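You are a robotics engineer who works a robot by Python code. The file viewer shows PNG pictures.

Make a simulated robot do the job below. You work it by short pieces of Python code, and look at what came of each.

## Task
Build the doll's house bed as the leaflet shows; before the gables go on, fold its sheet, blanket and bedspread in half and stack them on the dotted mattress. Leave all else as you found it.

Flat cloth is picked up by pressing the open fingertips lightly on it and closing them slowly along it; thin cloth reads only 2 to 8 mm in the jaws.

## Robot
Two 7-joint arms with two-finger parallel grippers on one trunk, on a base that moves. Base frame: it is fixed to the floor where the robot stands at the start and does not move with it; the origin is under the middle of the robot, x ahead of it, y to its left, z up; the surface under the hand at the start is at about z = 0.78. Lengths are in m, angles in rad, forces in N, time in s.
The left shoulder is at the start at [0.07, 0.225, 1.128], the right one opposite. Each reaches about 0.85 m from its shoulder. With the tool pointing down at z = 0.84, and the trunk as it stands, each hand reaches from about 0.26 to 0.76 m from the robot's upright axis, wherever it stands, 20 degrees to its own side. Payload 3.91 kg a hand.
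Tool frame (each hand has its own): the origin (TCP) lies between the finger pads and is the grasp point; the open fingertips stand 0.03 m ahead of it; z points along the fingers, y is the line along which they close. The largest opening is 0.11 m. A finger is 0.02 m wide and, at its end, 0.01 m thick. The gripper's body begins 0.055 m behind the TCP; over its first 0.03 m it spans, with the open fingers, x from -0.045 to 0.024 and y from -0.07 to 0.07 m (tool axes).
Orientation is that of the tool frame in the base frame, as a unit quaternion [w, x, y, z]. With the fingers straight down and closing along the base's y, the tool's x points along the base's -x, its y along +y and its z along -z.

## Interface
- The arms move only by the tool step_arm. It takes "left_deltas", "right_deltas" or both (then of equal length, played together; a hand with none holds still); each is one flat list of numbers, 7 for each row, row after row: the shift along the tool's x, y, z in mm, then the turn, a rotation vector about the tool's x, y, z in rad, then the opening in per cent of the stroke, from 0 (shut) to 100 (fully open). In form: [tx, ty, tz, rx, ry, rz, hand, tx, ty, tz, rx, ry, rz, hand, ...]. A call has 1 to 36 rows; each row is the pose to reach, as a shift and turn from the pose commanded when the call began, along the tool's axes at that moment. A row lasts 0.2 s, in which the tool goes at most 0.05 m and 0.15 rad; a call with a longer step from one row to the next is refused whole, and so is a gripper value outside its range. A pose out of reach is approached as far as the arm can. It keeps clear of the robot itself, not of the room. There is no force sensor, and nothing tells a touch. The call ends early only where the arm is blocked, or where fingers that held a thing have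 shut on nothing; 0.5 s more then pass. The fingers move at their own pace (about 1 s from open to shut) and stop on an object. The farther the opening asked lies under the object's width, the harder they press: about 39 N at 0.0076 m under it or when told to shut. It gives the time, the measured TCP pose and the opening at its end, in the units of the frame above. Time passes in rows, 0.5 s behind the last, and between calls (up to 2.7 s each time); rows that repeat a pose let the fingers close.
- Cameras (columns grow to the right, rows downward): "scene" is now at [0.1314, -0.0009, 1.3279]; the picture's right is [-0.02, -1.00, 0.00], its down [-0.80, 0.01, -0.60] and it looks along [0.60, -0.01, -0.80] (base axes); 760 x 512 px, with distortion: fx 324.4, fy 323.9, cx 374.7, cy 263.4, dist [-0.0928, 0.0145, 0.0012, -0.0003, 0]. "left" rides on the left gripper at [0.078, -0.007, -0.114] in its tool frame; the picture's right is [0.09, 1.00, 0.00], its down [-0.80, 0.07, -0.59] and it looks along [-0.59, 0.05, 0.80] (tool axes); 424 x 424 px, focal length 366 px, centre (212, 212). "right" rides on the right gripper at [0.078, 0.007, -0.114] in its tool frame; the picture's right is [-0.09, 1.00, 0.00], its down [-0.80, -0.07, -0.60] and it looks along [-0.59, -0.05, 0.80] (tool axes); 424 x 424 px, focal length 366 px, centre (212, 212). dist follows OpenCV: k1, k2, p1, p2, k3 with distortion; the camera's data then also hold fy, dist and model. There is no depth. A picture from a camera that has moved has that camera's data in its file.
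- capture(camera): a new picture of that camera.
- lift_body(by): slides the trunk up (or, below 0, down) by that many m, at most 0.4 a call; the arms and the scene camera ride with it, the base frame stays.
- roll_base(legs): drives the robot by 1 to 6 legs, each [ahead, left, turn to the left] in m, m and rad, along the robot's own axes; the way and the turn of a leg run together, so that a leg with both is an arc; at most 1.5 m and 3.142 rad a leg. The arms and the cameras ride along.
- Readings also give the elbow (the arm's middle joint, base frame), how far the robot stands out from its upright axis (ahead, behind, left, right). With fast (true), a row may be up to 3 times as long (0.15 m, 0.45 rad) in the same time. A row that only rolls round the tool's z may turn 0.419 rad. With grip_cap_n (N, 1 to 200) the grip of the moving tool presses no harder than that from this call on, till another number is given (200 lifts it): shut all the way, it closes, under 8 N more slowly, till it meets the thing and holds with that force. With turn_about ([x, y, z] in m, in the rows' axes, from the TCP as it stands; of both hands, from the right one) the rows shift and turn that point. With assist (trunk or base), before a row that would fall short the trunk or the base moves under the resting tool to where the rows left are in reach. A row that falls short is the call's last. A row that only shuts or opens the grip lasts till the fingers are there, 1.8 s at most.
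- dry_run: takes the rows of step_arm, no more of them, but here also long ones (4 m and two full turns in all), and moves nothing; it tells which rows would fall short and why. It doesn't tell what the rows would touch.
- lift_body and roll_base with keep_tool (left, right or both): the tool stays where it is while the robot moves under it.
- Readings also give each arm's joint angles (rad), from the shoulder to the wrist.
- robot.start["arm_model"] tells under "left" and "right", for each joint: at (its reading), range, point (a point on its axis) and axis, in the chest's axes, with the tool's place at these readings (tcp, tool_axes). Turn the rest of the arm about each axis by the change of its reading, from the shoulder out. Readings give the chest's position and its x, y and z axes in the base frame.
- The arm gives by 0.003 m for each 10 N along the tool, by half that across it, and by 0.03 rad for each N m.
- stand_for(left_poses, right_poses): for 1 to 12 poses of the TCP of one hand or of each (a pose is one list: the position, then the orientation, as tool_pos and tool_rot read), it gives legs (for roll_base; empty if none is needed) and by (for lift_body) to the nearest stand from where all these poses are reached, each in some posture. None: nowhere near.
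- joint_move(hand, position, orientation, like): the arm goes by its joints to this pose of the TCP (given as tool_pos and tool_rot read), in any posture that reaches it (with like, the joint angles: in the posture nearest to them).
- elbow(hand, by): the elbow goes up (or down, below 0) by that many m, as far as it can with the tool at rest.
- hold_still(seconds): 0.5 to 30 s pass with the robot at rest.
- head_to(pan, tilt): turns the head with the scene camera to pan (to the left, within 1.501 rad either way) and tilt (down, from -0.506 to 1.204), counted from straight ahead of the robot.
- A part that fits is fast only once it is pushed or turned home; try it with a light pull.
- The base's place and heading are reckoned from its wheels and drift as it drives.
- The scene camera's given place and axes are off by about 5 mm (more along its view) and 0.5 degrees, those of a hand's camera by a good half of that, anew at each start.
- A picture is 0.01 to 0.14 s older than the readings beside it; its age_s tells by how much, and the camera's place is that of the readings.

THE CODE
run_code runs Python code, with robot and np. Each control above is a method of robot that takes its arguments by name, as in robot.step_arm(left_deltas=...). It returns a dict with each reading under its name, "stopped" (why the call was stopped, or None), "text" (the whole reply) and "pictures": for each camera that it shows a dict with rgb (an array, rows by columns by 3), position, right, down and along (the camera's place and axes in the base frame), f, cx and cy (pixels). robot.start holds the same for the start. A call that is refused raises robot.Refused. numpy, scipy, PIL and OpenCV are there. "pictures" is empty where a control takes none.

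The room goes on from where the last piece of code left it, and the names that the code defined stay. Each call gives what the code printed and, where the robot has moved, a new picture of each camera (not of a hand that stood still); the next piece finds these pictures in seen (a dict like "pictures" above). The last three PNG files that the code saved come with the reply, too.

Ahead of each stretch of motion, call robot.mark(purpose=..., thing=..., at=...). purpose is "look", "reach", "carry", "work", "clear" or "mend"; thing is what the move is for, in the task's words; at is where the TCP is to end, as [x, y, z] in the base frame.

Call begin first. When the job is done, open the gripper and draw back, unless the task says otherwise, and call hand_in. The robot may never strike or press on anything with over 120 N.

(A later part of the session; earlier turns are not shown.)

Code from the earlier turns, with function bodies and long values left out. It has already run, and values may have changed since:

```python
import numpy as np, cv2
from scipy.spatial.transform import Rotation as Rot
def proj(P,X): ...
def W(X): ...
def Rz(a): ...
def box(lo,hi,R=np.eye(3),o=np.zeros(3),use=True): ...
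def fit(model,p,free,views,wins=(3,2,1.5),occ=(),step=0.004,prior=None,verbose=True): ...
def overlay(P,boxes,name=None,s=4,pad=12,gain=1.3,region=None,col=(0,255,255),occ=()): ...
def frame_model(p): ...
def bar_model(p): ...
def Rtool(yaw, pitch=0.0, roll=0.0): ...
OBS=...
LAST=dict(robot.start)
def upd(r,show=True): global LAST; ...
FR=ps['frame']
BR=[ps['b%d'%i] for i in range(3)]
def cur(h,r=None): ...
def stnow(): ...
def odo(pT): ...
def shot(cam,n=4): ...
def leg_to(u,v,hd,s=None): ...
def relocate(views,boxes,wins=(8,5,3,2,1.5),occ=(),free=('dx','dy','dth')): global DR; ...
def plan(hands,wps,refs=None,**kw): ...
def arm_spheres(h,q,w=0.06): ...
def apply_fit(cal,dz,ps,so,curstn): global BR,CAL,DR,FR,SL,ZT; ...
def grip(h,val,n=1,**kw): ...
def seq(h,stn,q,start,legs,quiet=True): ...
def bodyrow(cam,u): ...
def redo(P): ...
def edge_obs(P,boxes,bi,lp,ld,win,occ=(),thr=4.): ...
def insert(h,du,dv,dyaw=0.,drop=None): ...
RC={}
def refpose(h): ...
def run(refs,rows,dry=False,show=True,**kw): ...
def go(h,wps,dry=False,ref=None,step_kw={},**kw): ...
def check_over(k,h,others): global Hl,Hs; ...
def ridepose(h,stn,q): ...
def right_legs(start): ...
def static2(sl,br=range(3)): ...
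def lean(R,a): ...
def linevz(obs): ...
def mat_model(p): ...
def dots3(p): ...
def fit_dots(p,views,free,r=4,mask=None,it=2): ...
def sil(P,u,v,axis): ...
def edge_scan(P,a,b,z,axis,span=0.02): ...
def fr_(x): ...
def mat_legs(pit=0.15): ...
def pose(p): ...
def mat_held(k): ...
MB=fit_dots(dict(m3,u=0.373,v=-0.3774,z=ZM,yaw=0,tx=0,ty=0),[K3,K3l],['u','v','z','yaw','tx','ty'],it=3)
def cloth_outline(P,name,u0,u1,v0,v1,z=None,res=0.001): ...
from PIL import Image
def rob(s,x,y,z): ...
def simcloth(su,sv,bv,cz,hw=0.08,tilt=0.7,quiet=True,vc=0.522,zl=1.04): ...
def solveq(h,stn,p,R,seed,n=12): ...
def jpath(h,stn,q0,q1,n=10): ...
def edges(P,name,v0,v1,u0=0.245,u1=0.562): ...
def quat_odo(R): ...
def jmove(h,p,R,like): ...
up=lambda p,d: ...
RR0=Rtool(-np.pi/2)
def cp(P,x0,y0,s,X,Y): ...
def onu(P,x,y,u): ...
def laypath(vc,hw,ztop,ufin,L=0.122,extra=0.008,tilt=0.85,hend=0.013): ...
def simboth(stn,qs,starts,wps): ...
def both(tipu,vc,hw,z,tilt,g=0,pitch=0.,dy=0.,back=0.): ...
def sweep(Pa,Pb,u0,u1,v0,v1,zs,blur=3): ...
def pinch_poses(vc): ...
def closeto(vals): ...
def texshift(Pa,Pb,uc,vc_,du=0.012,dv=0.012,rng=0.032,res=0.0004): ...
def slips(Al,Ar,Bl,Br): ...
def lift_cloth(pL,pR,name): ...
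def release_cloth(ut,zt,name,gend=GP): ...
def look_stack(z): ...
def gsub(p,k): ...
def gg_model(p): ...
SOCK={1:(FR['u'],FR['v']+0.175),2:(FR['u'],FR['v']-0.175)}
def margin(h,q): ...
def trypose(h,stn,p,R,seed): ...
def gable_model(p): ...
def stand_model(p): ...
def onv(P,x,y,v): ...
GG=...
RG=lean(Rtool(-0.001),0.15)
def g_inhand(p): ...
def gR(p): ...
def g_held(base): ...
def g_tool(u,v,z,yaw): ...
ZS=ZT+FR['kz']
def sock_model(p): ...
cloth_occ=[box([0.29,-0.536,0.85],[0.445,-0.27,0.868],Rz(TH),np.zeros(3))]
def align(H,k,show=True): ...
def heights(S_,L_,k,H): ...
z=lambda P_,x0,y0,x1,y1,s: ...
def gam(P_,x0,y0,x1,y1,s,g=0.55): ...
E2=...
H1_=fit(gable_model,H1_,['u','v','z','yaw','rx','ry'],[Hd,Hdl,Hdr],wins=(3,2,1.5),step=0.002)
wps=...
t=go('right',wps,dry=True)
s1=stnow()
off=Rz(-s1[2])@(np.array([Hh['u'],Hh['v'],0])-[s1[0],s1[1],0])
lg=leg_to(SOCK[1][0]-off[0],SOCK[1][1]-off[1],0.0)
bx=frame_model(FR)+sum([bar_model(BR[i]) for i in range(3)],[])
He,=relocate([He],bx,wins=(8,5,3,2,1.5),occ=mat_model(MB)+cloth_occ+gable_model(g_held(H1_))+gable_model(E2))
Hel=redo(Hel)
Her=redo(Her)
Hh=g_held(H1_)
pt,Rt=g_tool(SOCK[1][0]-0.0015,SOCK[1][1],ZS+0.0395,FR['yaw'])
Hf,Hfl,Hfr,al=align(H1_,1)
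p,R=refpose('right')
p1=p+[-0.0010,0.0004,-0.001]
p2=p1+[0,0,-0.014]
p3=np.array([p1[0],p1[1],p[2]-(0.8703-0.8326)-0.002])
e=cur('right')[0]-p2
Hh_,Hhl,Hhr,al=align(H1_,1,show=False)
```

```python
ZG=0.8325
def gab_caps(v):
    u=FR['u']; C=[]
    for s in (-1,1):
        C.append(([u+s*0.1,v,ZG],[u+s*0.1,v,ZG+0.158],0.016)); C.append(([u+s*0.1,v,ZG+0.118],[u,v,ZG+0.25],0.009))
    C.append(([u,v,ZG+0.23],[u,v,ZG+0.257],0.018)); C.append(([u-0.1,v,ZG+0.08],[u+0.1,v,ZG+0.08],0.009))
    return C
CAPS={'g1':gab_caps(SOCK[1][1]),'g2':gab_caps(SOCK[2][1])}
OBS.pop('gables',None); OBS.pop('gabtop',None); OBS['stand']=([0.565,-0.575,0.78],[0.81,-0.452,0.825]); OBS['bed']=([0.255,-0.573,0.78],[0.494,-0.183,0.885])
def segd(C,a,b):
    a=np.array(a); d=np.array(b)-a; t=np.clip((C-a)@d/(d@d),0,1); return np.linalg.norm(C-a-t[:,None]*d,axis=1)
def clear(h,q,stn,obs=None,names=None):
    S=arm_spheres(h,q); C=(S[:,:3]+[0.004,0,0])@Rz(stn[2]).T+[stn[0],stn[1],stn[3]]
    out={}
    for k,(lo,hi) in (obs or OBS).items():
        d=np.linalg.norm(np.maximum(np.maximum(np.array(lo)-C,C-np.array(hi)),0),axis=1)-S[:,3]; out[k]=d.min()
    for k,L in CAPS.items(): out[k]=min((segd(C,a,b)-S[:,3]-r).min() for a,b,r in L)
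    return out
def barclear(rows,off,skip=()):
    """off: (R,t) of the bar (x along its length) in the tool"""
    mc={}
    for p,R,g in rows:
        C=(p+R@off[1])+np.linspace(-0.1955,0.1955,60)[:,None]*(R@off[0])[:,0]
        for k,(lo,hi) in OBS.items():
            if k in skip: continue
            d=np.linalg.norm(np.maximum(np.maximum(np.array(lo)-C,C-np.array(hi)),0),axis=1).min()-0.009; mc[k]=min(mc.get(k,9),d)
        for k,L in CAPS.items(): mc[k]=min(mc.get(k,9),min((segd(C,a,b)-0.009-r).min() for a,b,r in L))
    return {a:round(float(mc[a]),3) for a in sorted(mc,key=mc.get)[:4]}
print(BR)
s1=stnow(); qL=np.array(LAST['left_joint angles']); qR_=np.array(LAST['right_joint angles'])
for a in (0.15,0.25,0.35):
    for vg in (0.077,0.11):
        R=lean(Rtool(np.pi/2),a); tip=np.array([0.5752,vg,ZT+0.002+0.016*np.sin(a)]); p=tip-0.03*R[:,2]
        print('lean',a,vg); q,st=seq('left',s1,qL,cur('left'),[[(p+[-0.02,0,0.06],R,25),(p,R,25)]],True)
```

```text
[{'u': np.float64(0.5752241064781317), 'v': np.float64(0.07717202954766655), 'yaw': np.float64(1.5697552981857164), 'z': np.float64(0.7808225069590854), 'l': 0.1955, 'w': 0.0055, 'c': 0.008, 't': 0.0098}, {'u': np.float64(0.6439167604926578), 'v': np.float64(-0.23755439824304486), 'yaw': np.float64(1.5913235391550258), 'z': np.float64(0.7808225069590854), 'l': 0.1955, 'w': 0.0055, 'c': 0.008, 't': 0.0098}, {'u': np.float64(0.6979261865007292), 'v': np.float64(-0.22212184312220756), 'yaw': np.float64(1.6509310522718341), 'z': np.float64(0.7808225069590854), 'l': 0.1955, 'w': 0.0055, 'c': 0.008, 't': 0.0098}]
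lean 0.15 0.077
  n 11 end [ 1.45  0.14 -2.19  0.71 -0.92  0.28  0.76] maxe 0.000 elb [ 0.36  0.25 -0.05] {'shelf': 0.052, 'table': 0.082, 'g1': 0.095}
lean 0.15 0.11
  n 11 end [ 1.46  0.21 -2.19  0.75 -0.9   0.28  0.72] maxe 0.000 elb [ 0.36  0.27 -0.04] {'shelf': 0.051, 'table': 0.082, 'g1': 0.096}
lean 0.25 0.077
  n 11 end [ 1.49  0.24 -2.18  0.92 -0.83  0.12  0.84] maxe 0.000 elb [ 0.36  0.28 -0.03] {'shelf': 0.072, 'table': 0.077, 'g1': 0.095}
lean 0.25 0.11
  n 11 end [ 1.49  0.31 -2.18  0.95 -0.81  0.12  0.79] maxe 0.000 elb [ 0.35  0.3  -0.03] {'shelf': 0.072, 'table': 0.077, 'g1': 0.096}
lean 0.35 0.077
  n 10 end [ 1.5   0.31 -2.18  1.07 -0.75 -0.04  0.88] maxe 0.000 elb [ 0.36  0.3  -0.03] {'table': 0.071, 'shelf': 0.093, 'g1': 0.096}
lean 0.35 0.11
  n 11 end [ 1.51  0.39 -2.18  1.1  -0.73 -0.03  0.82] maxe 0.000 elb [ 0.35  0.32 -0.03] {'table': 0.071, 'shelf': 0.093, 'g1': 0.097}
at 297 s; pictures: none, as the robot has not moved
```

```python
EAVE_Z=ZG+GG['hp']+0.0055; RIDGE_Z=ZG+GG['ha']+0.0055; VB=FR['v']; print(EAVE_Z,RIDGE_Z)
def bar_grasp(b,h,off,a,pitch=0.):
    """off: shift of the grasp along the bar (+ = left)"""
    d=np.array([np.cos(b['yaw']),np.sin(b['yaw']),0]); yaw=b['yaw']-np.pi/2
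    R=Rz(yaw)@lean(Rtool(np.pi/2 if h=='left' else -np.pi/2,pitch),a)
    tip=np.array([b['u'],b['v'],ZT+0.002+0.016*np.sin(a)+0.01*abs(np.sin(pitch))+(0.001 if h=='right' else 0)])+d*off
    tip[:2]+=(Rz(yaw)@[1,0,0])[:2]*(ZT+0.008-tip[2])*np.tan(a)
    return tip-0.03*R[:,2],R
res=[]
seedR=[1.6,0.2,-2.15,1.0,-1.0,0.2,1.0]
for cz in (1.245,1.18):
  for su in (0.04,0.07,0.10):
    for sv in (-0.10,-0.15,-0.20,-0.25):
      for hd in (0,):
        stn=(su,sv,hd,cz); row=[]
        for nm,(p,R) in (('b1',bar_grasp(BR[1],'right',-0.05,0.15)),('red',bar_grasp(BR[2],'right',-0.06,0.2)),('eave',(np.array([0.4732,VB-0.05,EAVE_Z+0.026]),Rtool(-np.pi/2))),('ridge',(np.array([0.3729,VB-0.06,RIDGE_Z+0.026]),Rtool(-np.pi/2))),('ridge+',(np.array([0.3729,VB-0.06,RIDGE_Z+0.06]),Rtool(-np.pi/2)))):
            q,e,m=trypose('right',stn,p,R,seedR if p[2]<0.9 else [2.3,0.6,-2.2,1.9,-1.2,0.4,1.3]); c=clear('right',q,stn); c.pop('table'); c.pop('stand'); k=min(c,key=c.get)
            row.append('%s %s %s %.3f'%(nm,'%.2f'%m if e<1e-3 else 'X',k,c[k]))
        print(stn,' | '.join(row))
```

```text
0.9910238632788526 1.0906970622076368
(0.04, -0.1, 0, 1.245) b1 0.40 shelf 0.045 | red 0.20 shelf 0.037 | eave 0.11 g2 0.078 | ridge X g2 0.137 | ridge+ X g2 0.154
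(0.04, -0.15, 0, 1.245) b1 0.40 shelf 0.046 | red 0.13 shelf 0.038 | eave 0.18 g2 0.078 | ridge 0.00 g2 0.110 | ridge+ X g2 0.139
(0.04, -0.2, 0, 1.245) b1 0.40 shelf 0.046 | red 0.00 shelf 0.037 | eave 0.26 g2 0.078 | ridge 0.06 g2 0.110 | ridge+ 0.01 g2 0.139
(0.04, -0.25, 0, 1.245) b1 0.29 shelf 0.045 | red -0.28 shelf 0.034 | eave 0.32 g2 0.078 | ridge 0.13 g2 0.110 | ridge+ 0.17 g2 0.139
(0.07, -0.1, 0, 1.245) b1 0.40 shelf 0.048 | red 0.40 shelf 0.042 | eave 0.06 g2 0.078 | ridge X g2 0.133 | ridge+ X g2 0.150
(0.07, -0.15, 0, 1.245) b1 0.40 shelf 0.048 | red 0.38 shelf 0.043 | eave 0.15 g2 0.078 | ridge X g2 0.106 | ridge+ X g2 0.139
(0.07, -0.2, 0, 1.245) b1 0.41 shelf 0.048 | red 0.29 shelf 0.042 | eave 0.24 g2 0.078 | ridge 0.01 g2 0.110 | ridge+ 0.00 g2 0.139
(0.07, -0.25, 0, 1.245) b1 0.43 shelf 0.048 | red 0.15 shelf 0.042 | eave 0.32 g2 0.078 | ridge 0.02 g2 0.110 | ridge+ 0.07 g2 0.139
(0.1, -0.1, 0, 1.245) b1 0.40 shelf 0.051 | red 0.40 shelf 0.046 | eave 0.00 g2 0.078 | ridge X g2 0.130 | ridge+ X g2 0.147
(0.1, -0.15, 0, 1.245) b1 0.40 shelf 0.050 | red 0.40 shelf 0.046 | eave 0.12 g2 0.078 | ridge X g2 0.110 | ridge+ X g2 0.138
(0.1, -0.2, 0, 1.245) b1 0.43 shelf 0.050 | red 0.40 shelf 0.046 | eave 0.23 g2 0.078 | ridge X g2 0.114 | ridge+ X g2 0.140
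(0.1, -0.25, 0, 1.245) b1 0.45 shelf 0.049 | red 0.38 shelf 0.045 | eave 0.26 g2 0.078 | ridge X g2 0.116 | ridge+ X g2 0.140
(0.04, -0.1, 0, 1.18) b1 0.40 shelf 0.044 | red 0.37 shelf 0.037 | eave 0.04 g2 0.078 | ridge X g2 0.114 | ridge+ X g2 0.138
(0.04, -0.15, 0, 1.18) b1 0.42 shelf 0.045 | red 0.32 shelf 0.038 | eave 0.13 g2 0.078 | ridge X g2 0.106 | ridge+ X g2 0.133
(0.04, -0.2, 0, 1.18) b1 0.44 shelf 0.045 | red 0.22 shelf 0.038 | eave 0.22 g2 0.078 | ridge 0.00 g2 0.110 | ridge+ X g2 0.138
(0.04, -0.25, 0, 1.18) b1 0.42 shelf 0.046 | red 0.04 shelf 0.037 | eave 0.30 g2 0.078 | ridge 0.14 g2 0.110 | ridge+ 0.08 g2 0.139
(0.07, -0.1, 0, 1.18) b1 0.40 shelf 0.047 | red 0.40 shelf 0.041 | eave 0.00 g2 0.078 | ridge X g2 0.113 | ridge+ X g2 0.137
(0.07, -0.15, 0, 1.18) b1 0.43 shelf 0.047 | red 0.40 shelf 0.042 | eave 0.10 g2 0.078 | ridge X g2 0.105 | ridge+ X g2 0.131
(0.07, -0.2, 0, 1.18) b1 0.44 shelf 0.047 | red 0.41 shelf 0.042 | eave 0.21 g2 0.078 | ridge X g2 0.109 | ridge+ X g2 0.136
(0.07, -0.25, 0, 1.18) b1 0.41 shelf 0.047 | red 0.33 shelf 0.041 | eave 0.30 g2 0.078 | ridge 0.09 g2 0.110 | ridge+ 0.03 g2 0.139
(0.1, -0.1, 0, 1.18) b1 0.40 shelf 0.049 | red 0.40 shelf 0.044 | eave 0.00 g2 0.078 | ridge X g2 0.114 | ridge+ X g2 0.139
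(0.1, -0.15, 0, 1.18) b1 0.44 shelf 0.049 | red 0.41 shelf 0.045 | eave 0.05 g2 0.078 | ridge X g2 0.107 | ridge+ X g2 0.132
(0.1, -0.2, 0, 1.18) b1 0.43 shelf 0.049 | red 0.44 shelf 0.045 | eave 0.19 g2 0.078 | ridge X g2 0.107 | ridge+ X g2 0.133
(0.1, -0.25, 0, 1.18) b1 0.40 g2 0.049 | red 0.46 shelf 0.044 | eave 0.26 g2 0.078 | ridge 0.03 g2 0.110 | ridge+ 0.00 g2 0.139
at 297 s; pictures: none, as the robot has not moved
```

```python
p4=p3+[0,0,-0.0045]
go('right',[(p4,R,0,{'v':0.003})],ref={'right':(p3,R)},smooth=1)
s1=stnow(); pl,Rl=cur('left')
gb0,RB0=bar_grasp(BR[0],'left',0.0,0.2); print(gb0)
eR=rob(s1,0.54,-0.10,1.17); pz=np.array([p3[0],p3[1],1.0795])
preL=gb0-RB0[:,2]*0.055
from scipy.spatial.transform import Slerp
def mix(a,b,f): return Slerp([0,1],Rot.from_matrix([a,b]))(f).as_matrix()
wps=[((pl,Rl,20),(pz,R,0),{'t':1.5}),((pl,Rl,20),(pz,R,34),{'t':2}),((pl+[0,0.02,0],Rl,22),(pz,R,36),{'t':1}),
     ((pl+(preL-pl)*0.35+[0,0.01,0.02],mix(Rl,RB0,0.35),26),(pz+[-0.006,0,0.07],R,36),{'v':0.022}),
     ((preL,RB0,30),(eR,Rz(s1[2])@RR0,30),{'v':0.035})]
ref={'left':refpose('left'),'right':(p4,R)}
qs={h:np.array(LAST[h+'_joint angles']) for h in('left','right')}
simboth(s1,qs,{h:cur(h) for h in qs},wps)
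t=go(['left','right'],wps,dry=True,ref=ref); print(t); assert t.startswith('every')
robot.mark(purpose='reach',thing='blue bar',at=odo(gb0))
go(['left','right'],wps,ref=ref)
Ba=shot('scene',8); Bal=shot('left',4); Bar=shot('right',3)
E1=dict(H1_,u=0.3715,v=-0.2024,z=ZG,yaw=-0.001,rx=0,ry=0,peg=0)
fit(gable_model,E1,['u','v','yaw','rx'],[Ba,Bar],wins=(3,2,1.5),occ=frame_model(FR)+mat_model(MB)+cloth_occ,step=0.002)
for vs in ([Ba],[Bal]): fit(bar_model,BR[0],['u','v','yaw'],vs,wins=(4,3,2,1.5),step=0.002,prior={'v':0.002})
overlay(Bal,bar_model(BR[0]),name='o1.png',s=3,gain=1.0,region=(0,0,424,280))
```

```text
right joints allow a turn about the tool's z of: [3.142, -2.967]
right n 3 [ 0.3707 -0.2016  1.0804] err mm [-0.3  0.6  8. ] mrad [-120. -117. 1569.] w 0.0136 q [2.339, 0.532, -2.145, 2.025, -1.134, 0.368, -0.152] elb [ 0.187 -0.443  1.424] {'g1': 0.035, 'shelf': 0.16} cz 1.2458
[0.5698 0.0772 0.8154]
  n 16 end [ 1.62  0.27 -2.19  1.04 -0.92  0.19  0.88] maxe 0.000 elb [0.36 0.29 0.01] {'shelf': 0.061, 'g1': 0.092, 'leaf': 0.113}
  n 24 end [ 2.41  0.17 -2.33  1.4  -1.17  0.9   1.09] maxe 0.000 elb [ 0.28 -0.26  0.21] {'g1': 0.029, 'shelf': 0.115, 'leaf': 0.134}
every row is in reach
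left joints allow a turn about the tool's z of: [4.014, -5.585]
right joints allow a turn about the tool's z of: [2.967, -3.316]
left n 16 [0.5602 0.0779 0.8691] err mm [ 1.3  0.7 -0.2] mrad [-1.  3.  2.] w 0.0336 q [1.649, 0.281, -2.21, 1.075, -0.911, 0.19, 0.901] elb [0.281 0.213 1.256] {'shelf': 0.059, 'leaf': 0.113} cz 1.245
right n 16 [ 0.3355 -0.1156  1.1663] err mm [-121.6   65.1   -3.7] mrad [-120. -114. 1572.] w 0.0328 q [2.466, 0.333, -1.922, 1.948, -1.229, 0.614, 0.019] elb [ 0.174 -0.386  1.467] {'g1': 0.128, 'shelf': 0.228} cz 1.245
{'u': 0.3709, 'v': -0.2022, 'yaw': 0.0019, 'rx': 0.0027} n [972, 533] med 0.49
{'u': 0.5753, 'v': 0.0759, 'yaw': 1.5702} n [189] med 0.19
{'u': 0.5739, 'v': 0.0772, 'yaw': 1.5691} n [37] med 0.13
at 302 s; pictures: scene, right, left, o1.png
```

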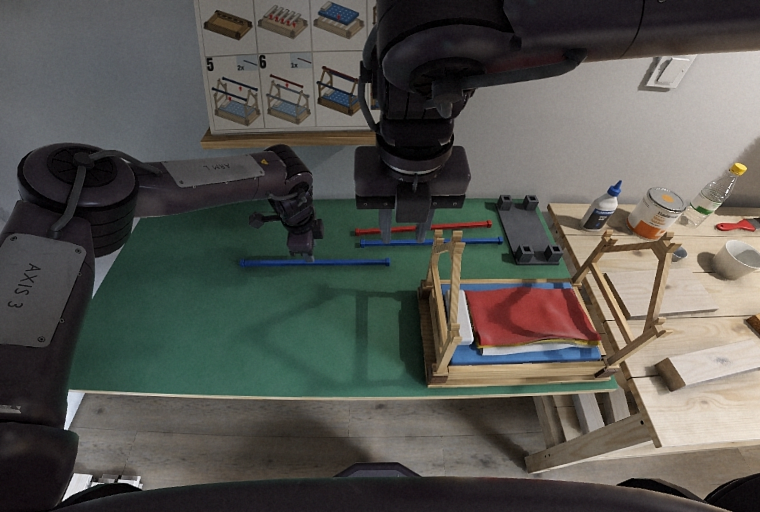

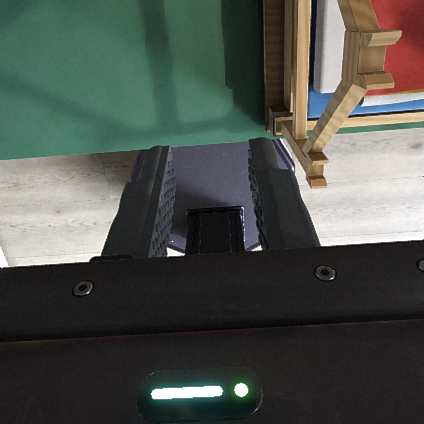

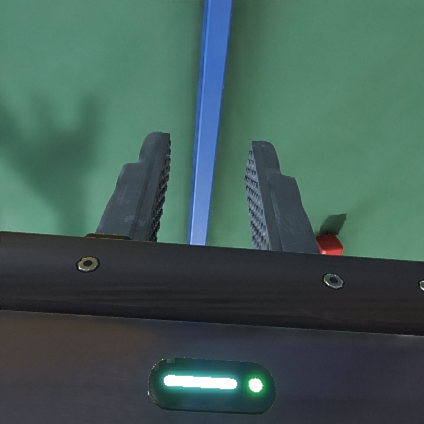

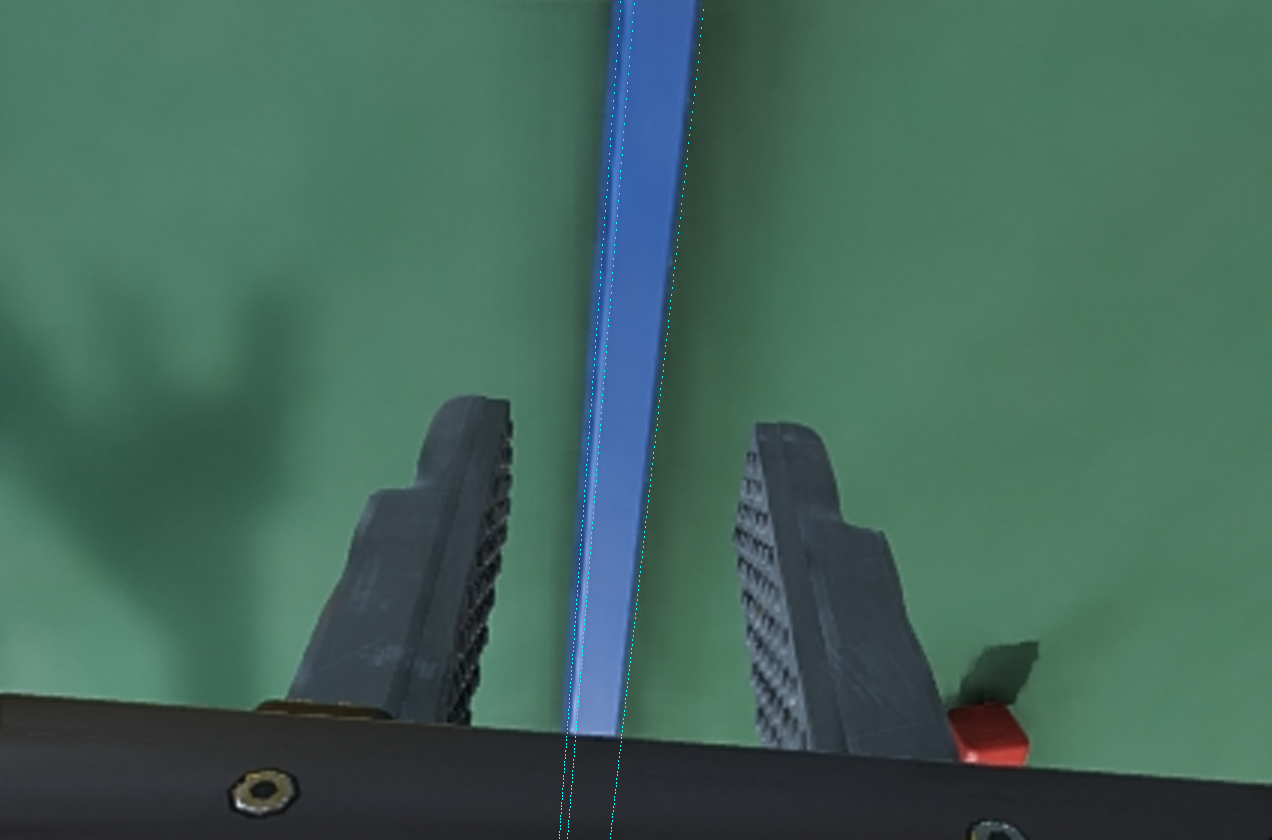

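```python
RC.clear()
gb0=gb0+[-0.0012,0,0.0003]
pr,Rr_=cur('right')
wps=[((gb0-RB0[:,2]*0.02,RB0,23),(pr+(eR-pr)*0.6,mix(Rr_,Rz(s1[2])@RR0,0.6),30),{'v':0.025}),((gb0,RB0,22),(eR,Rz(s1[2])@RR0,30),{'v':0.025})]
t=go(['left','right'],wps,dry=True); print(t); assert t.startswith('every')
simboth(s1,{h:np.array(LAST[h+'_joint angles']) for h in('left','right')},{h:cur(h) for h in('left','right')},wps)
go(['left','right'],wps)
Bbl=shot('left',4); Bb=shot('scene',8)
b0=fit(bar_model,BR[0],['u','yaw'],[Bbl],wins=(4,3,2,1.5),step=0.002)
b0s=fit(bar_model,BR[0],['u','v','yaw'],[Bb],wins=(3,2,1.5),step=0.001)
overlay(Bbl,bar_model(b0),name='o1.png',s=3,gain=1.0,region=(0,0,424,280))
```

```text
every row is in reach
  n 5 end [ 1.47  0.19 -2.17  0.82 -0.88  0.19  0.79] maxe 0.000 elb [ 0.36  0.27 -0.04] {'shelf': 0.061, 'table': 0.08, 'leaf': 0.112}
  n 15 end [ 2.4   0.17 -2.32  1.4  -1.18  0.9   1.09] maxe 0.000 elb [ 0.28 -0.26  0.21] {'shelf': 0.115, 'g1': 0.115, 'leaf': 0.134}
left joints allow a turn about the tool's z of: [4.014, -5.236]
right joints allow a turn about the tool's z of: [1.92, -4.363]
left n 15 [0.5686 0.077  0.8158] err mm [ 0.  -0.2  0.1] mrad [-2. -3.  2.] w 0.0248 q [1.496, 0.216, -2.183, 0.887, -0.866, 0.171, 0.824] elb [0.283 0.193 1.212] {'shelf': 0.064, 'table': 0.085} cz 1.2452
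right n 15 [ 0.4571 -0.1806  1.1696] err mm [ 0.   0.1 -0.4] mrad [-0. -3. -3.] w 0.0328 q [2.375, 0.216, -2.227, 1.41, -1.286, 0.831, 1.052] elb [ 0.202 -0.355  1.45 ] {'shelf': 0.121, 'g1': 0.125} cz 1.2452
{'u': 0.5741, 'yaw': 1.5705} n [26] med 0.21
{'u': 0.5751, 'v': 0.0758, 'yaw': 1.5715} n [260] med 0.24
at 306 s; pictures: scene, right, left, o1.png
```

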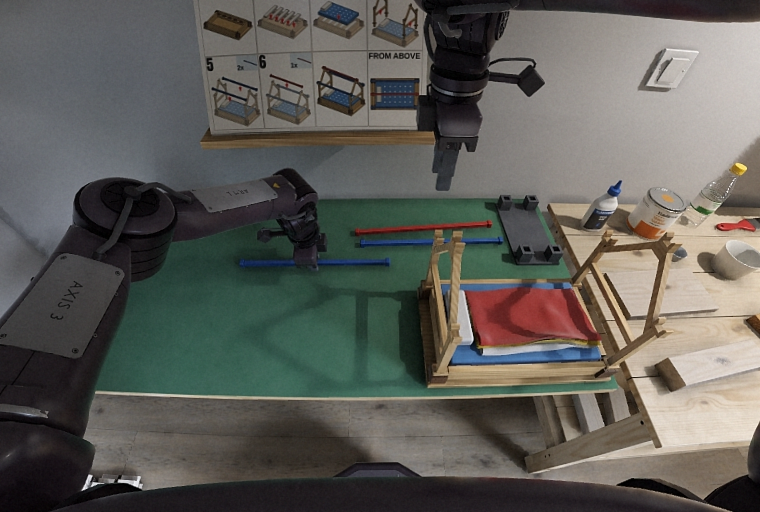

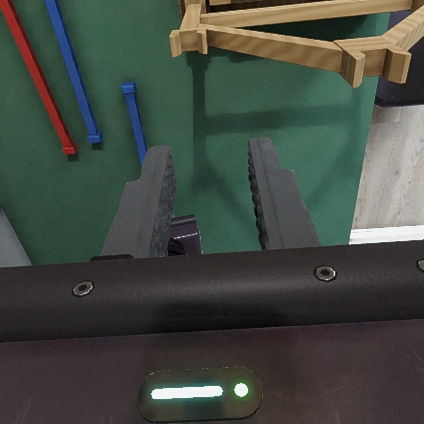

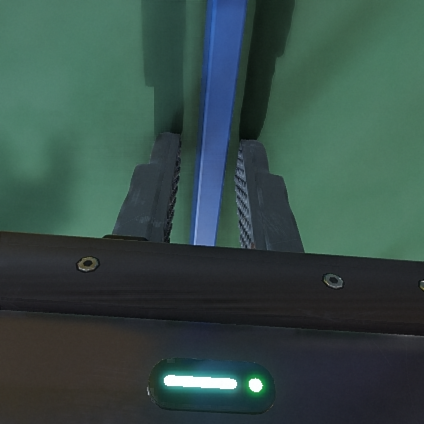

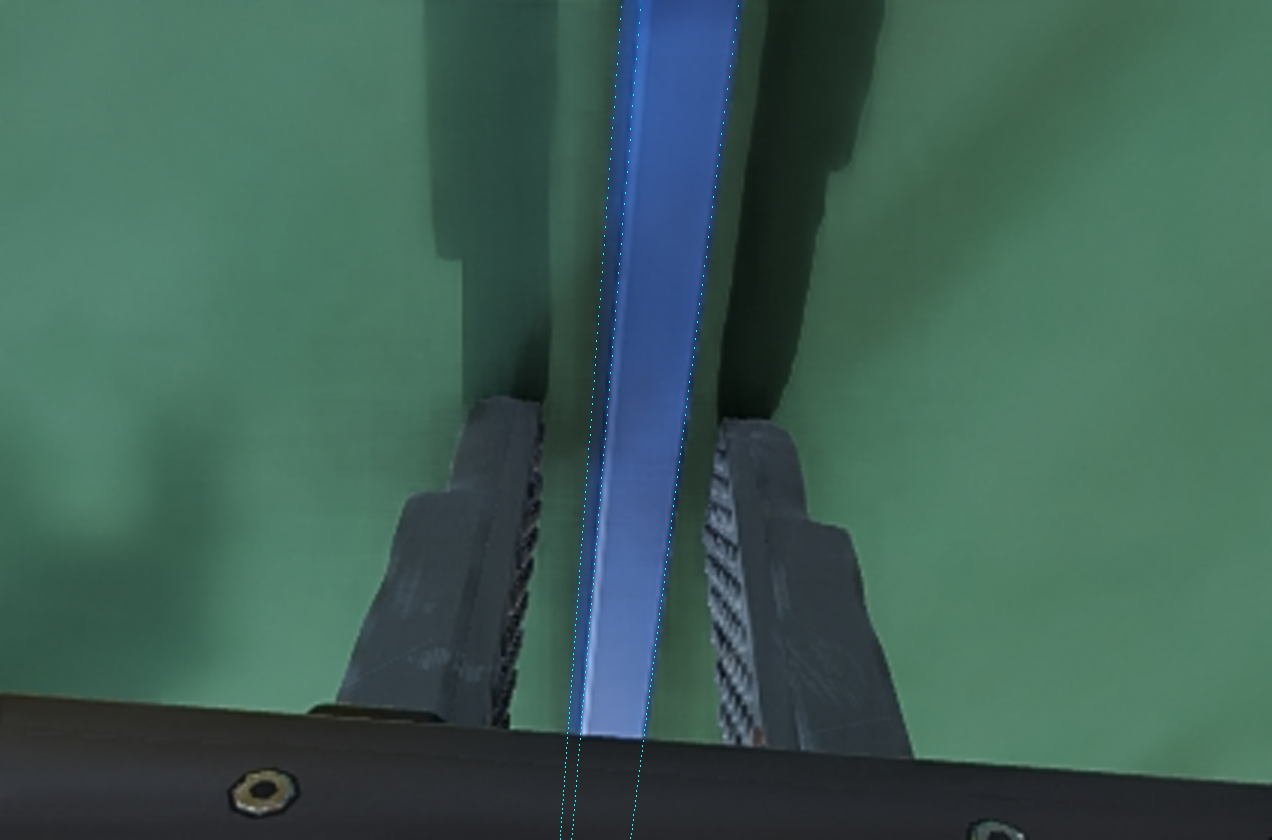

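```python
def bar_model(p):
    R_,o=pose(p); R_=R_@Rot.from_rotvec([0,p.get('pit',0),0]).as_matrix()@Rot.from_rotvec([p.get('rol',0),0,0]).as_matrix(); l,w,c,t=p['l'],p['w'],p['c'],p['t']
    o=o+np.array([0,0,c])
    return [box([-l+t,-w,-w],[l-t,w,w],R_,o),box([-l,-c,-c],[-l+t,c,c],R_,o),box([l-t,-c,-c],[l,c,c],R_,o)]
def bR(p): return Rz(p['yaw'])@Rot.from_rotvec([0,p.get('pit',0),0]).as_matrix()@Rot.from_rotvec([p.get('rol',0),0,0]).as_matrix(),np.array([p['u'],p['v'],p['z']+p['c']])
def b_inhand(h,p):
    tp,tR=cur(h); R_,o=bR(p); return tR.T@R_,tR.T@(o-tp)
def b_held(h,IB_,base=None):
    base=base or BR[0]; tp,tR=cur(h); R_=tR@IB_[0]; o=tp+tR@IB_[1]; y,pi_,ro=Rot.from_matrix(R_).as_euler('ZYX')
    return dict(base,u=o[0],v=o[1],z=o[2]-base['c'],yaw=y,pit=pi_,rol=ro)
def b_tool(IB_,u,v,z,yaw=None):
    R_=Rz(np.pi/2+FR['yaw'] if yaw is None else yaw)@IB_[0].T; return np.array([u,v,z])-R_@IB_[1],R_
def show(p,keys=('u','v','z','yaw','pit','rol')): print({k:round(float(p.get(k,0)),4) for k in keys})
grip('left',0,1)
IB=b_inhand('left',dict(b0,v=0.0765))
robot.mark(purpose='carry',thing='blue bar',at=odo([0.273,VB,EAVE_Z+0.026]))
p_=cur('left')[0]
assert 0.008<LAST['left_grip_width']<0.014
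go('left',[(p_+[-0.012,0,0.045],RB0,0,{'v':0.015})],smooth=1)
Bcl=shot('left',4); Bc=shot('scene',8); Bcr=shot('right',4)
bh=b_held('left',IB); show(bh)
f1=fit(bar_model,bh,['u','rol','yaw'],[Bcl],wins=(4,3,2,1.5),step=0.001,prior={'rol':1})
f2=fit(bar_model,bh,['u','v','z','yaw','pit','rol'],[Bc,Bcl,Bcr],wins=(3,2,1.5),step=0.001,prior={'rol':1})
overlay(Bcl,bar_model(f2),name='o1.png',s=3,gain=1.0,region=(100,0,324,280))
overlay(Bc,bar_model(f2),name='o2.png',s=6,gain=1.3)
```

```text
left w 0.0108 [0.5683 0.0769 0.8162]
left joints allow a turn about the tool's z of: [4.014, -5.585]
left n 5 [0.5563 0.0773 0.8611] err mm [-0.   0.5 -0.1] mrad [-2. -3.  2.] w 0.0108 q [1.604, 0.311, -2.135, 1.079, -0.942, 0.124, 0.86] elb [0.279 0.22  1.244] {'shelf': 0.067, 'leaf': 0.115} cz 1.2452
{'u': 0.5621, 'v': 0.077, 'z': 0.8257, 'yaw': 1.5705, 'pit': 0.0, 'rol': 0.0}
{'u': 0.5611, 'rol': -0.0865, 'yaw': 1.5679} n [15] med 0.16
{'u': 0.5604, 'v': 0.0771, 'z': 0.8282, 'yaw': 1.5582, 'pit': 0.0136, 'rol': -0.2638} n [312, 23, 166] med 0.2
at 308 s; pictures: scene, left, o1.png, o2.png
```

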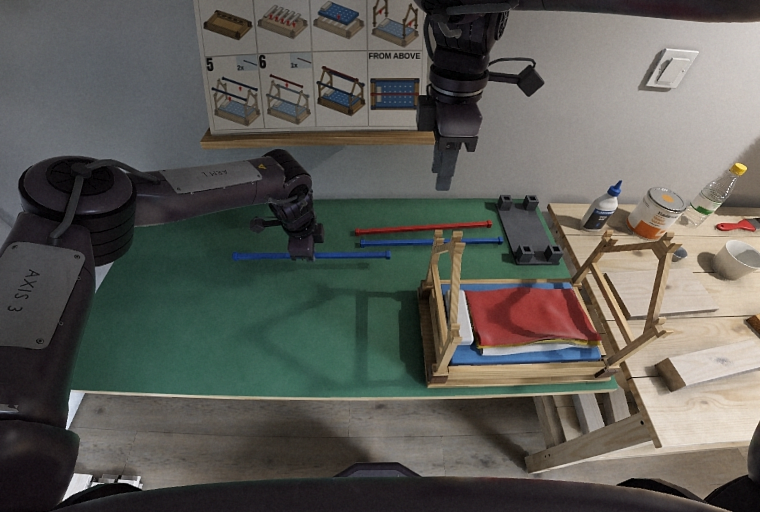

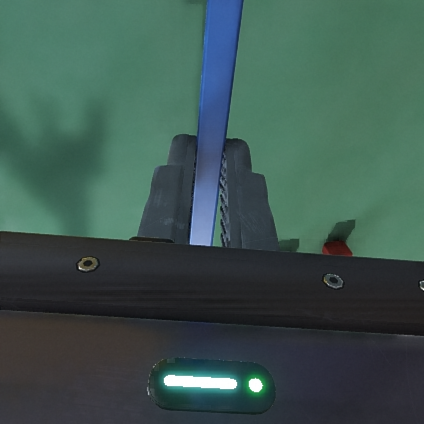

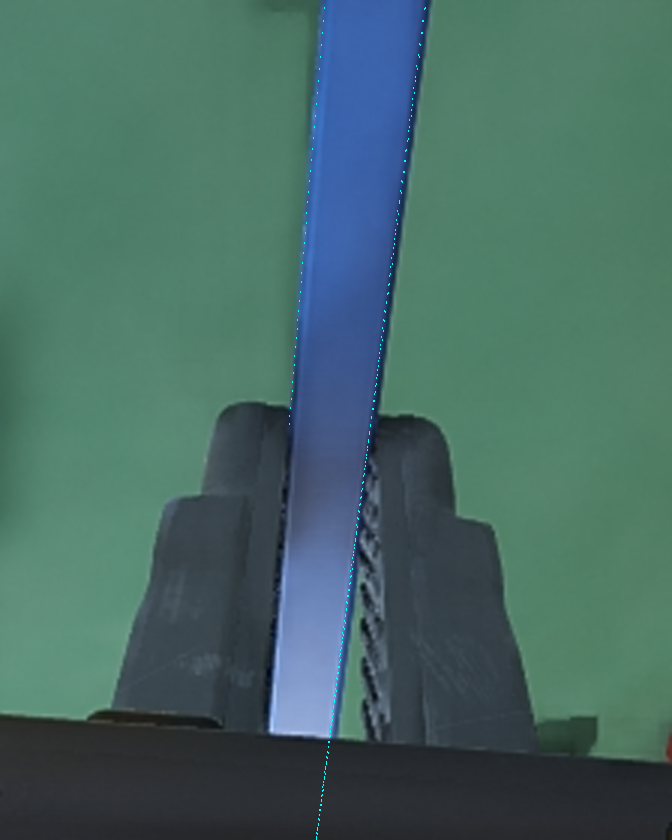

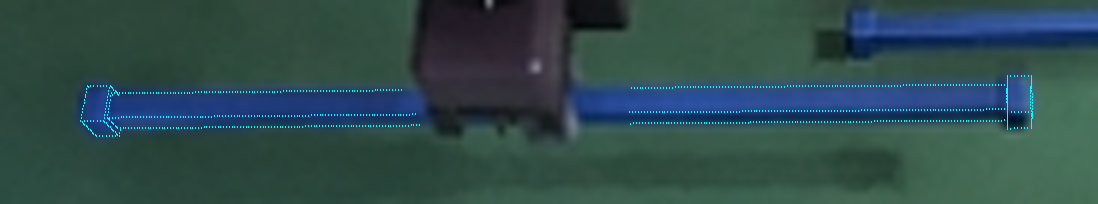

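```python
def square_in_hand(h,p):
    """keep only the offset and the pitch about the closing axis; the pads fix the rest"""
    Ri,ti=b_inhand(h,p); x=Ri[:,0].copy(); x[1]=0; x/=np.linalg.norm(x); y=np.array([0,np.sign(Ri[1,1]),0]); ti=ti.copy()
    return np.stack([x,y,np.cross(x,y)],1),ti
IB=square_in_hand('left',dict(bh,u=0.5610,z=bh['z']+0.0008)); print(IB)
bh=b_held('left',IB); show(bh)
f3=fit(bar_model,bh,['v','z','pit'],[Bc,Bcr],wins=(3,2,1.5),step=0.001)
s1=stnow(); SC=(-0.10,-0.437,0.0,1.245)
pt,Rt=b_tool(IB,s1[0]+0.373,s1[1]+0.06,1.06,np.pi/2+s1[2])
wps=[(np.array([0.47,0.08,0.97]),mix(RB0,Rt,0.5),0),(np.array([0.32,0.055,1.075]),Rt,0),(pt,Rt,0)]
refs,rows=plan(['left'],wps); print(barclear(rows['left'],IB))
q,st=seq('left',s1,np.array(LAST['left_joint angles']),cur('left'),[wps],True)
t=go('left',wps,dry=True); print(t)
for f in np.linspace(0,1,6):
    s=tuple(np.array(s1)*(1-f)+np.array(SC)*f); pp,RR_=ridepose('left',s,q)
    print(np.round(s,3),barclear([(pp,RR_,0)],IB),[{a:round(float(c[a]),3) for a in sorted(c,key=c.get)[:2]} for c in (clear('left',q,s),clear('right',np.array(LAST['right_joint angles']),s))])
st=ridepose('left',SC,q); pe_,Re_=b_tool(IB,0.2726,VB,EAVE_Z)
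q2,st=seq('left',SC,q,st,[[(pe_,Re_,0)]],True)
```

```text
(array([[ 1.    ,  0.    , -0.0012],
       [ 0.    , -1.    , -0.    ],
       [-0.0012,  0.    , -1.    ]]), array([-0.0004, -0.0007,  0.027 ]))
{'u': 0.561, 'v': 0.077, 'z': 0.8265, 'yaw': 1.5722, 'pit': 0.0003, 'rol': -0.2026}
{'v': 0.0767, 'z': 0.8266, 'pit': -0.0075} n [292, 78] med 0.29
{'g1': 0.025, 'table': 0.053, 'bed': 0.06, 'shelf': 0.205}
  n 13 end [ 2.38  0.4  -2.05  2.12 -1.07  0.57  1.68] maxe 0.000 elb [0.27 0.32 0.2 ] {'shelf': 0.068, 'leaf': 0.116, 'table': 0.133}
every row is in reach
[-0.08  -0.08  -0.001  1.245] {'g1': 0.032, 'bed': 0.166, 'table': 0.271, 'shelf': 0.311} [{'g1': 0.142, 'shelf': 0.259}, {'shelf': 0.121, 'g1': 0.125}]
[-0.084 -0.151 -0.001  1.245] {'g1': 0.035, 'bed': 0.166, 'g2': 0.25, 'table': 0.271} [{'g1': 0.087, 'shelf': 0.263}, {'g1': 0.13, 'shelf': 0.133}]
[-0.088 -0.223 -0.001  1.245] {'g1': 0.039, 'bed': 0.166, 'g2': 0.182, 'table': 0.271} [{'g1': 0.056, 'bed': 0.254}, {'g1': 0.157, 'shelf': 0.163}]
[-0.092 -0.294 -0.001  1.245] {'g1': 0.042, 'g2': 0.117, 'bed': 0.166, 'table': 0.271} [{'g1': 0.051, 'bed': 0.254}, {'g2': 0.18, 'g1': 0.2}]
[-0.096 -0.366 -0.     1.245] {'g1': 0.044, 'g2': 0.062, 'bed': 0.166, 'bench': 0.251} [{'g1': 0.091, 'g2': 0.204}, {'g2': 0.139, 'g1': 0.254}]
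[-0.1   -0.437  0.     1.245] {'g2': 0.044, 'g1': 0.044, 'bed': 0.166, 'bench': 0.232} [{'g1': 0.137, 'g2': 0.142}, {'g2': 0.121, 'g1': 0.314}]
  n 4 end [ 2.23  0.35 -2.13  2.12 -0.99  0.38  1.71] maxe 0.000 elb [0.3  0.31 0.17] {'g1': 0.102, 'g2': 0.123, 'bed': 0.185}
at 308 s; pictures: scene
```

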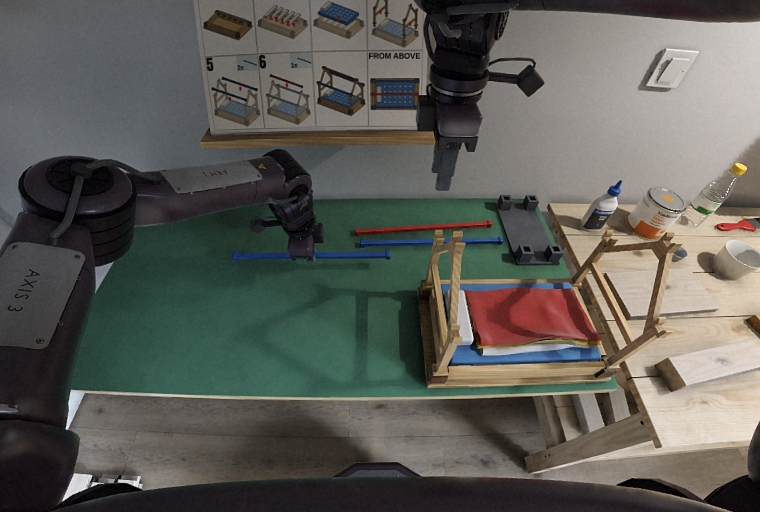

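```python
go('left',wps)
assert LAST['left_grip_width']>0.009
bh=b_held('left',IB); s1=stnow(); off=Rz(-s1[2])@(np.array([bh['u'],bh['v'],0])-[s1[0],s1[1],0]); print(off)
lg=leg_to(0.2726-off[0],VB-off[1],0.0); print(lg)
upd(robot.roll_base(legs=[lg])); RC.clear()
Bd=shot('scene',8); Bdl=shot('left',4); Bdr=shot('right',4)
bx=frame_model(FR)+sum([bar_model(BR[i]) for i in (1,2)],[])
GB=gable_model(E1)+gable_model(E2)
Bd,=relocate([Bd],bx,wins=(8,5,3,2,1.5),occ=mat_model(MB)+cloth_occ+GB+bar_model(b_held('left',IB)))
Bdl=redo(Bdl); Bdr=redo(Bdr)
bh=b_held('left',IB); show(bh)
overlay(Bd,GB+bar_model(bh),name='o1.png',s=3,gain=1.0)
```

```text
left joints allow a turn about the tool's z of: [4.887, -1.396]
left n 13 [ 0.2923 -0.019   1.0863] err mm [-1.5  0.3 -0.7] mrad [ 1. -3.  1.] w 0.0108 q [2.281, 0.438, -1.932, 2.119, -1.199, 0.517, 1.662] elb [0.205 0.255 1.423] {'g1': 0.145, 'shelf': 0.264} cz 1.2456
[0.3725 0.0608 0.    ]
[-0.018718963097104382, -0.3585814606738462, 0.001350653920854861]
left [ 0.2748 -0.3757  1.0858] z [ 0.003 -0.    -1.   ] x [-0.01  1.   -0.  ] w 0.0108 q [2.279, 0.436, -1.932, 2.117, -1.199, 0.515, 1.662]
right [ 0.441  -0.5357  1.1697] z [ 0.002  0.004 -1.   ] x [ 0.008 -1.    -0.004] w 0.0328 q [2.372, 0.216, -2.229, 1.407, -1.285, 0.833, 1.049]
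stn [-0.0979 -0.4401  0.0094  1.2456] t 313.8
{'dx': -0.0004, 'dy': 0.002, 'dth': 0.0011} n [343] med 0.25
DR [ 0.0029  0.0005 -0.0063]
{'u': 0.2741, 'v': -0.378, 'z': 1.0508, 'yaw': 1.5796, 'pit': -0.0009, 'rol': -0.0028}
at 314 s; pictures: scene, right, left, o1.png
```

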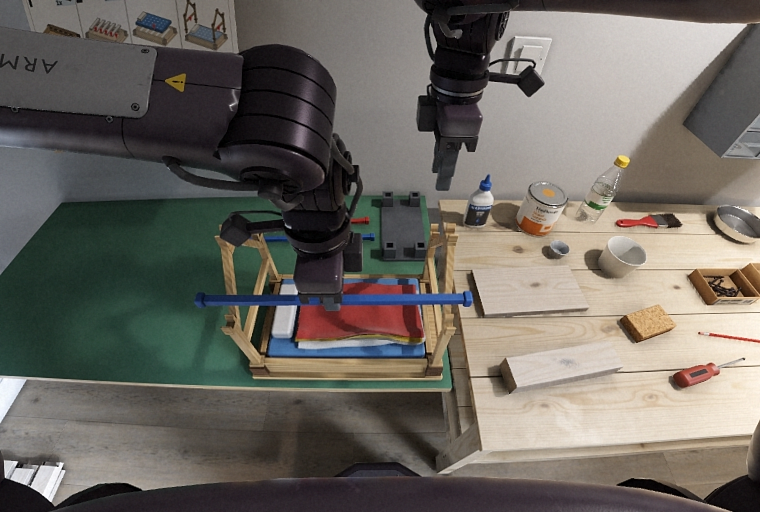

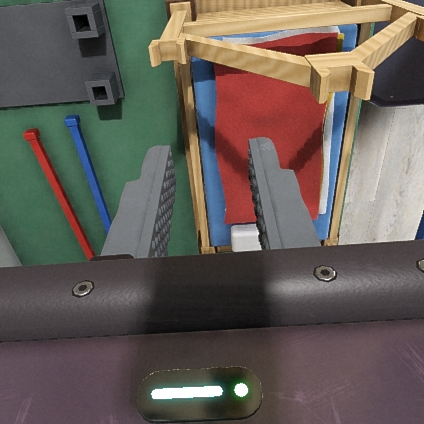

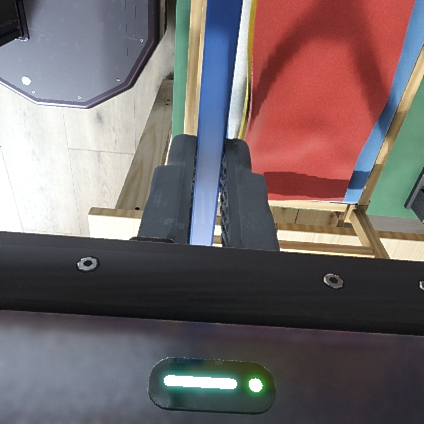

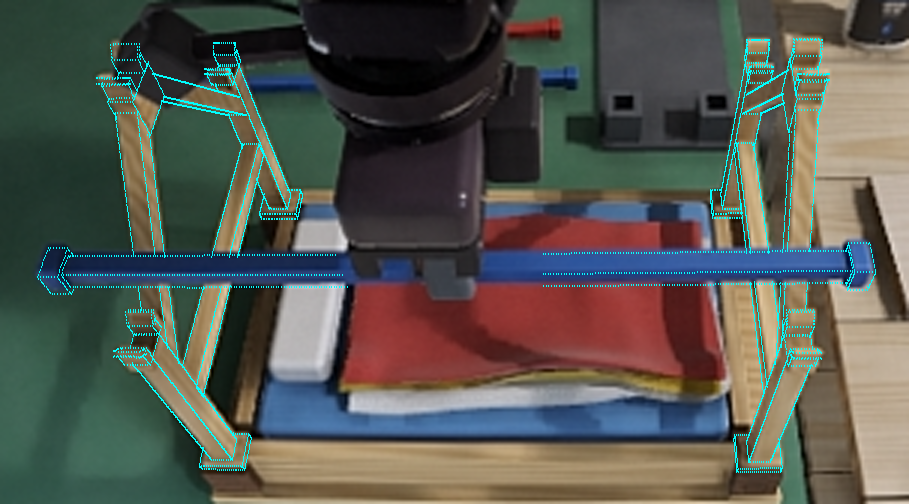

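```python
def forks(E):
    R_,o=gR(E); return {k:o+R_@np.array(x) for k,x in (('near',[-E['A'],0,E['hp']]),('far',[E['A'],0,E['hp']]),('apex',[0,0,E['ha']]))}
def fit_gables(vs,extra=[],free=['u','v','rx','yaw']):
    out=[]
    for E in (E1,E2):
        out.append(fit(gable_model,dict(E,z=ZG,ry=0),free,vs,wins=(3,2,1.5),occ=frame_model(FR)+mat_model(MB)+cloth_occ+extra,step=0.002,prior={'rx':0.02,'yaw':0.01}))
    return out
ea,eb=fit_gables([Bd],bar_model(bh)); print(forks(ea),forks(eb))
ec,ed=fit_gables([Bdr],bar_model(bh)); print(forks(ed))
f4=fit(bar_model,bh,['u','v','yaw'],[Bd],wins=(3,2,1.5),step=0.001)
f4=fit(bar_model,bh,['u','v','yaw','z','pit'],[Bd],wins=(3,2,1.5),step=0.001)
fa,fb=forks(ea)['near'],forks(eb)['near']; c=(fa+fb)/2; yaw=np.arctan2(fa[1]-fb[1],fa[0]-fb[0]); print(c,yaw)
pt,Rt=b_tool(IB,0.2715,c[1],1.014,np.pi/2-0.001)
go('left',[(pt,Rt,0,{'v':0.015})],smooth=1)
Be=shot('scene',10); Bel=shot('left',4)
bh=b_held('left',IB); show(bh)
f5=fit(bar_model,bh,['u','v','yaw'],[Be],wins=(3,2,1.5),step=0.001)
def ends(P_,b,name,gain=1.0,model=None):
    R_,o=bR(b); ims=[]
    for s in (1,-1):
        c_=proj(P_,W(o+R_[:,0]*s*0.178))[0].astype(int); reg=(c_[0]-28,c_[1]-28,c_[0]+28,c_[1]+28)
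        a=np.clip(z(P_,*reg,10)*float(gain),0,255).astype(np.uint8)
        if model: 
            overlay(P_,model,name='tmp.png',s=10,gain=gain,region=reg); a=np.vstack([a,np.array(Image.open('tmp.png'))])
        ims.append(a)
    Image.fromarray(np.hstack(ims)).save(name)
ends(Be,bh,'o1.png',1.2,gable_model(ea)+gable_model(eb)+bar_model(f5))
```

```text
{'u': 0.3725, 'v': -0.2024, 'rx': -0.0007, 'yaw': 0.0041} n [865] med 0.25
{'u': 0.3736, 'v': -0.5533, 'rx': -0.001, 'yaw': 0.0039} n [994] med 0.38
{'near': array([ 0.2722, -0.2027,  0.9855]), 'far': array([ 0.4728, -0.2019,  0.9855]), 'apex': array([ 0.3725, -0.2022,  1.0852])} {'near': array([ 0.2733, -0.5535,  0.9855]), 'far': array([ 0.4739, -0.5527,  0.9855]), 'apex': array([ 0.3736, -0.553 ,  1.0852])}
{'u': 0.3693, 'v': -0.2026, 'rx': -0.113, 'yaw': 0.0033} n [41] med 0.28
{'u': 0.3703, 'v': -0.5515, 'rx': 0.0003, 'yaw': 0.0048} n [653] med 0.44
{'near': array([ 0.27  , -0.552 ,  0.9855]), 'far': array([ 0.4706, -0.5511,  0.9855]), 'apex': array([ 0.3703, -0.5516,  1.0852])}
{'u': 0.2755, 'v': -0.3769, 'yaw': 1.5783} n [311] med 0.28
{'u': 0.2759, 'v': -0.3791, 'yaw': 1.5927, 'z': 1.0504, 'pit': -0.0248} n [316] med 0.2
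[ 0.2727 -0.3781  0.9855] 1.5740567231027782
left joints allow a turn about the tool's z of: [4.887, -1.396]
left n 4 [ 0.2718 -0.3768  1.0409] err mm [-0.4  0.9 -0.1] mrad [ 1. -0. -0.] w 0.0108 q [2.183, 0.419, -1.979, 2.136, -1.154, 0.389, 1.677] elb [ 0.203 -0.109  1.401] {'g1': 0.117, 'g2': 0.128} cz 1.2456
{'u': 0.2711, 'v': -0.3772, 'z': 1.0059, 'yaw': 1.5696, 'pit': -0.0012, 'rol': 0.0}
{'u': 0.2729, 'v': -0.3758, 'yaw': 1.5695} n [304] med 0.28
at 315 s; pictures: scene, left, tmp.png, o1.png
```

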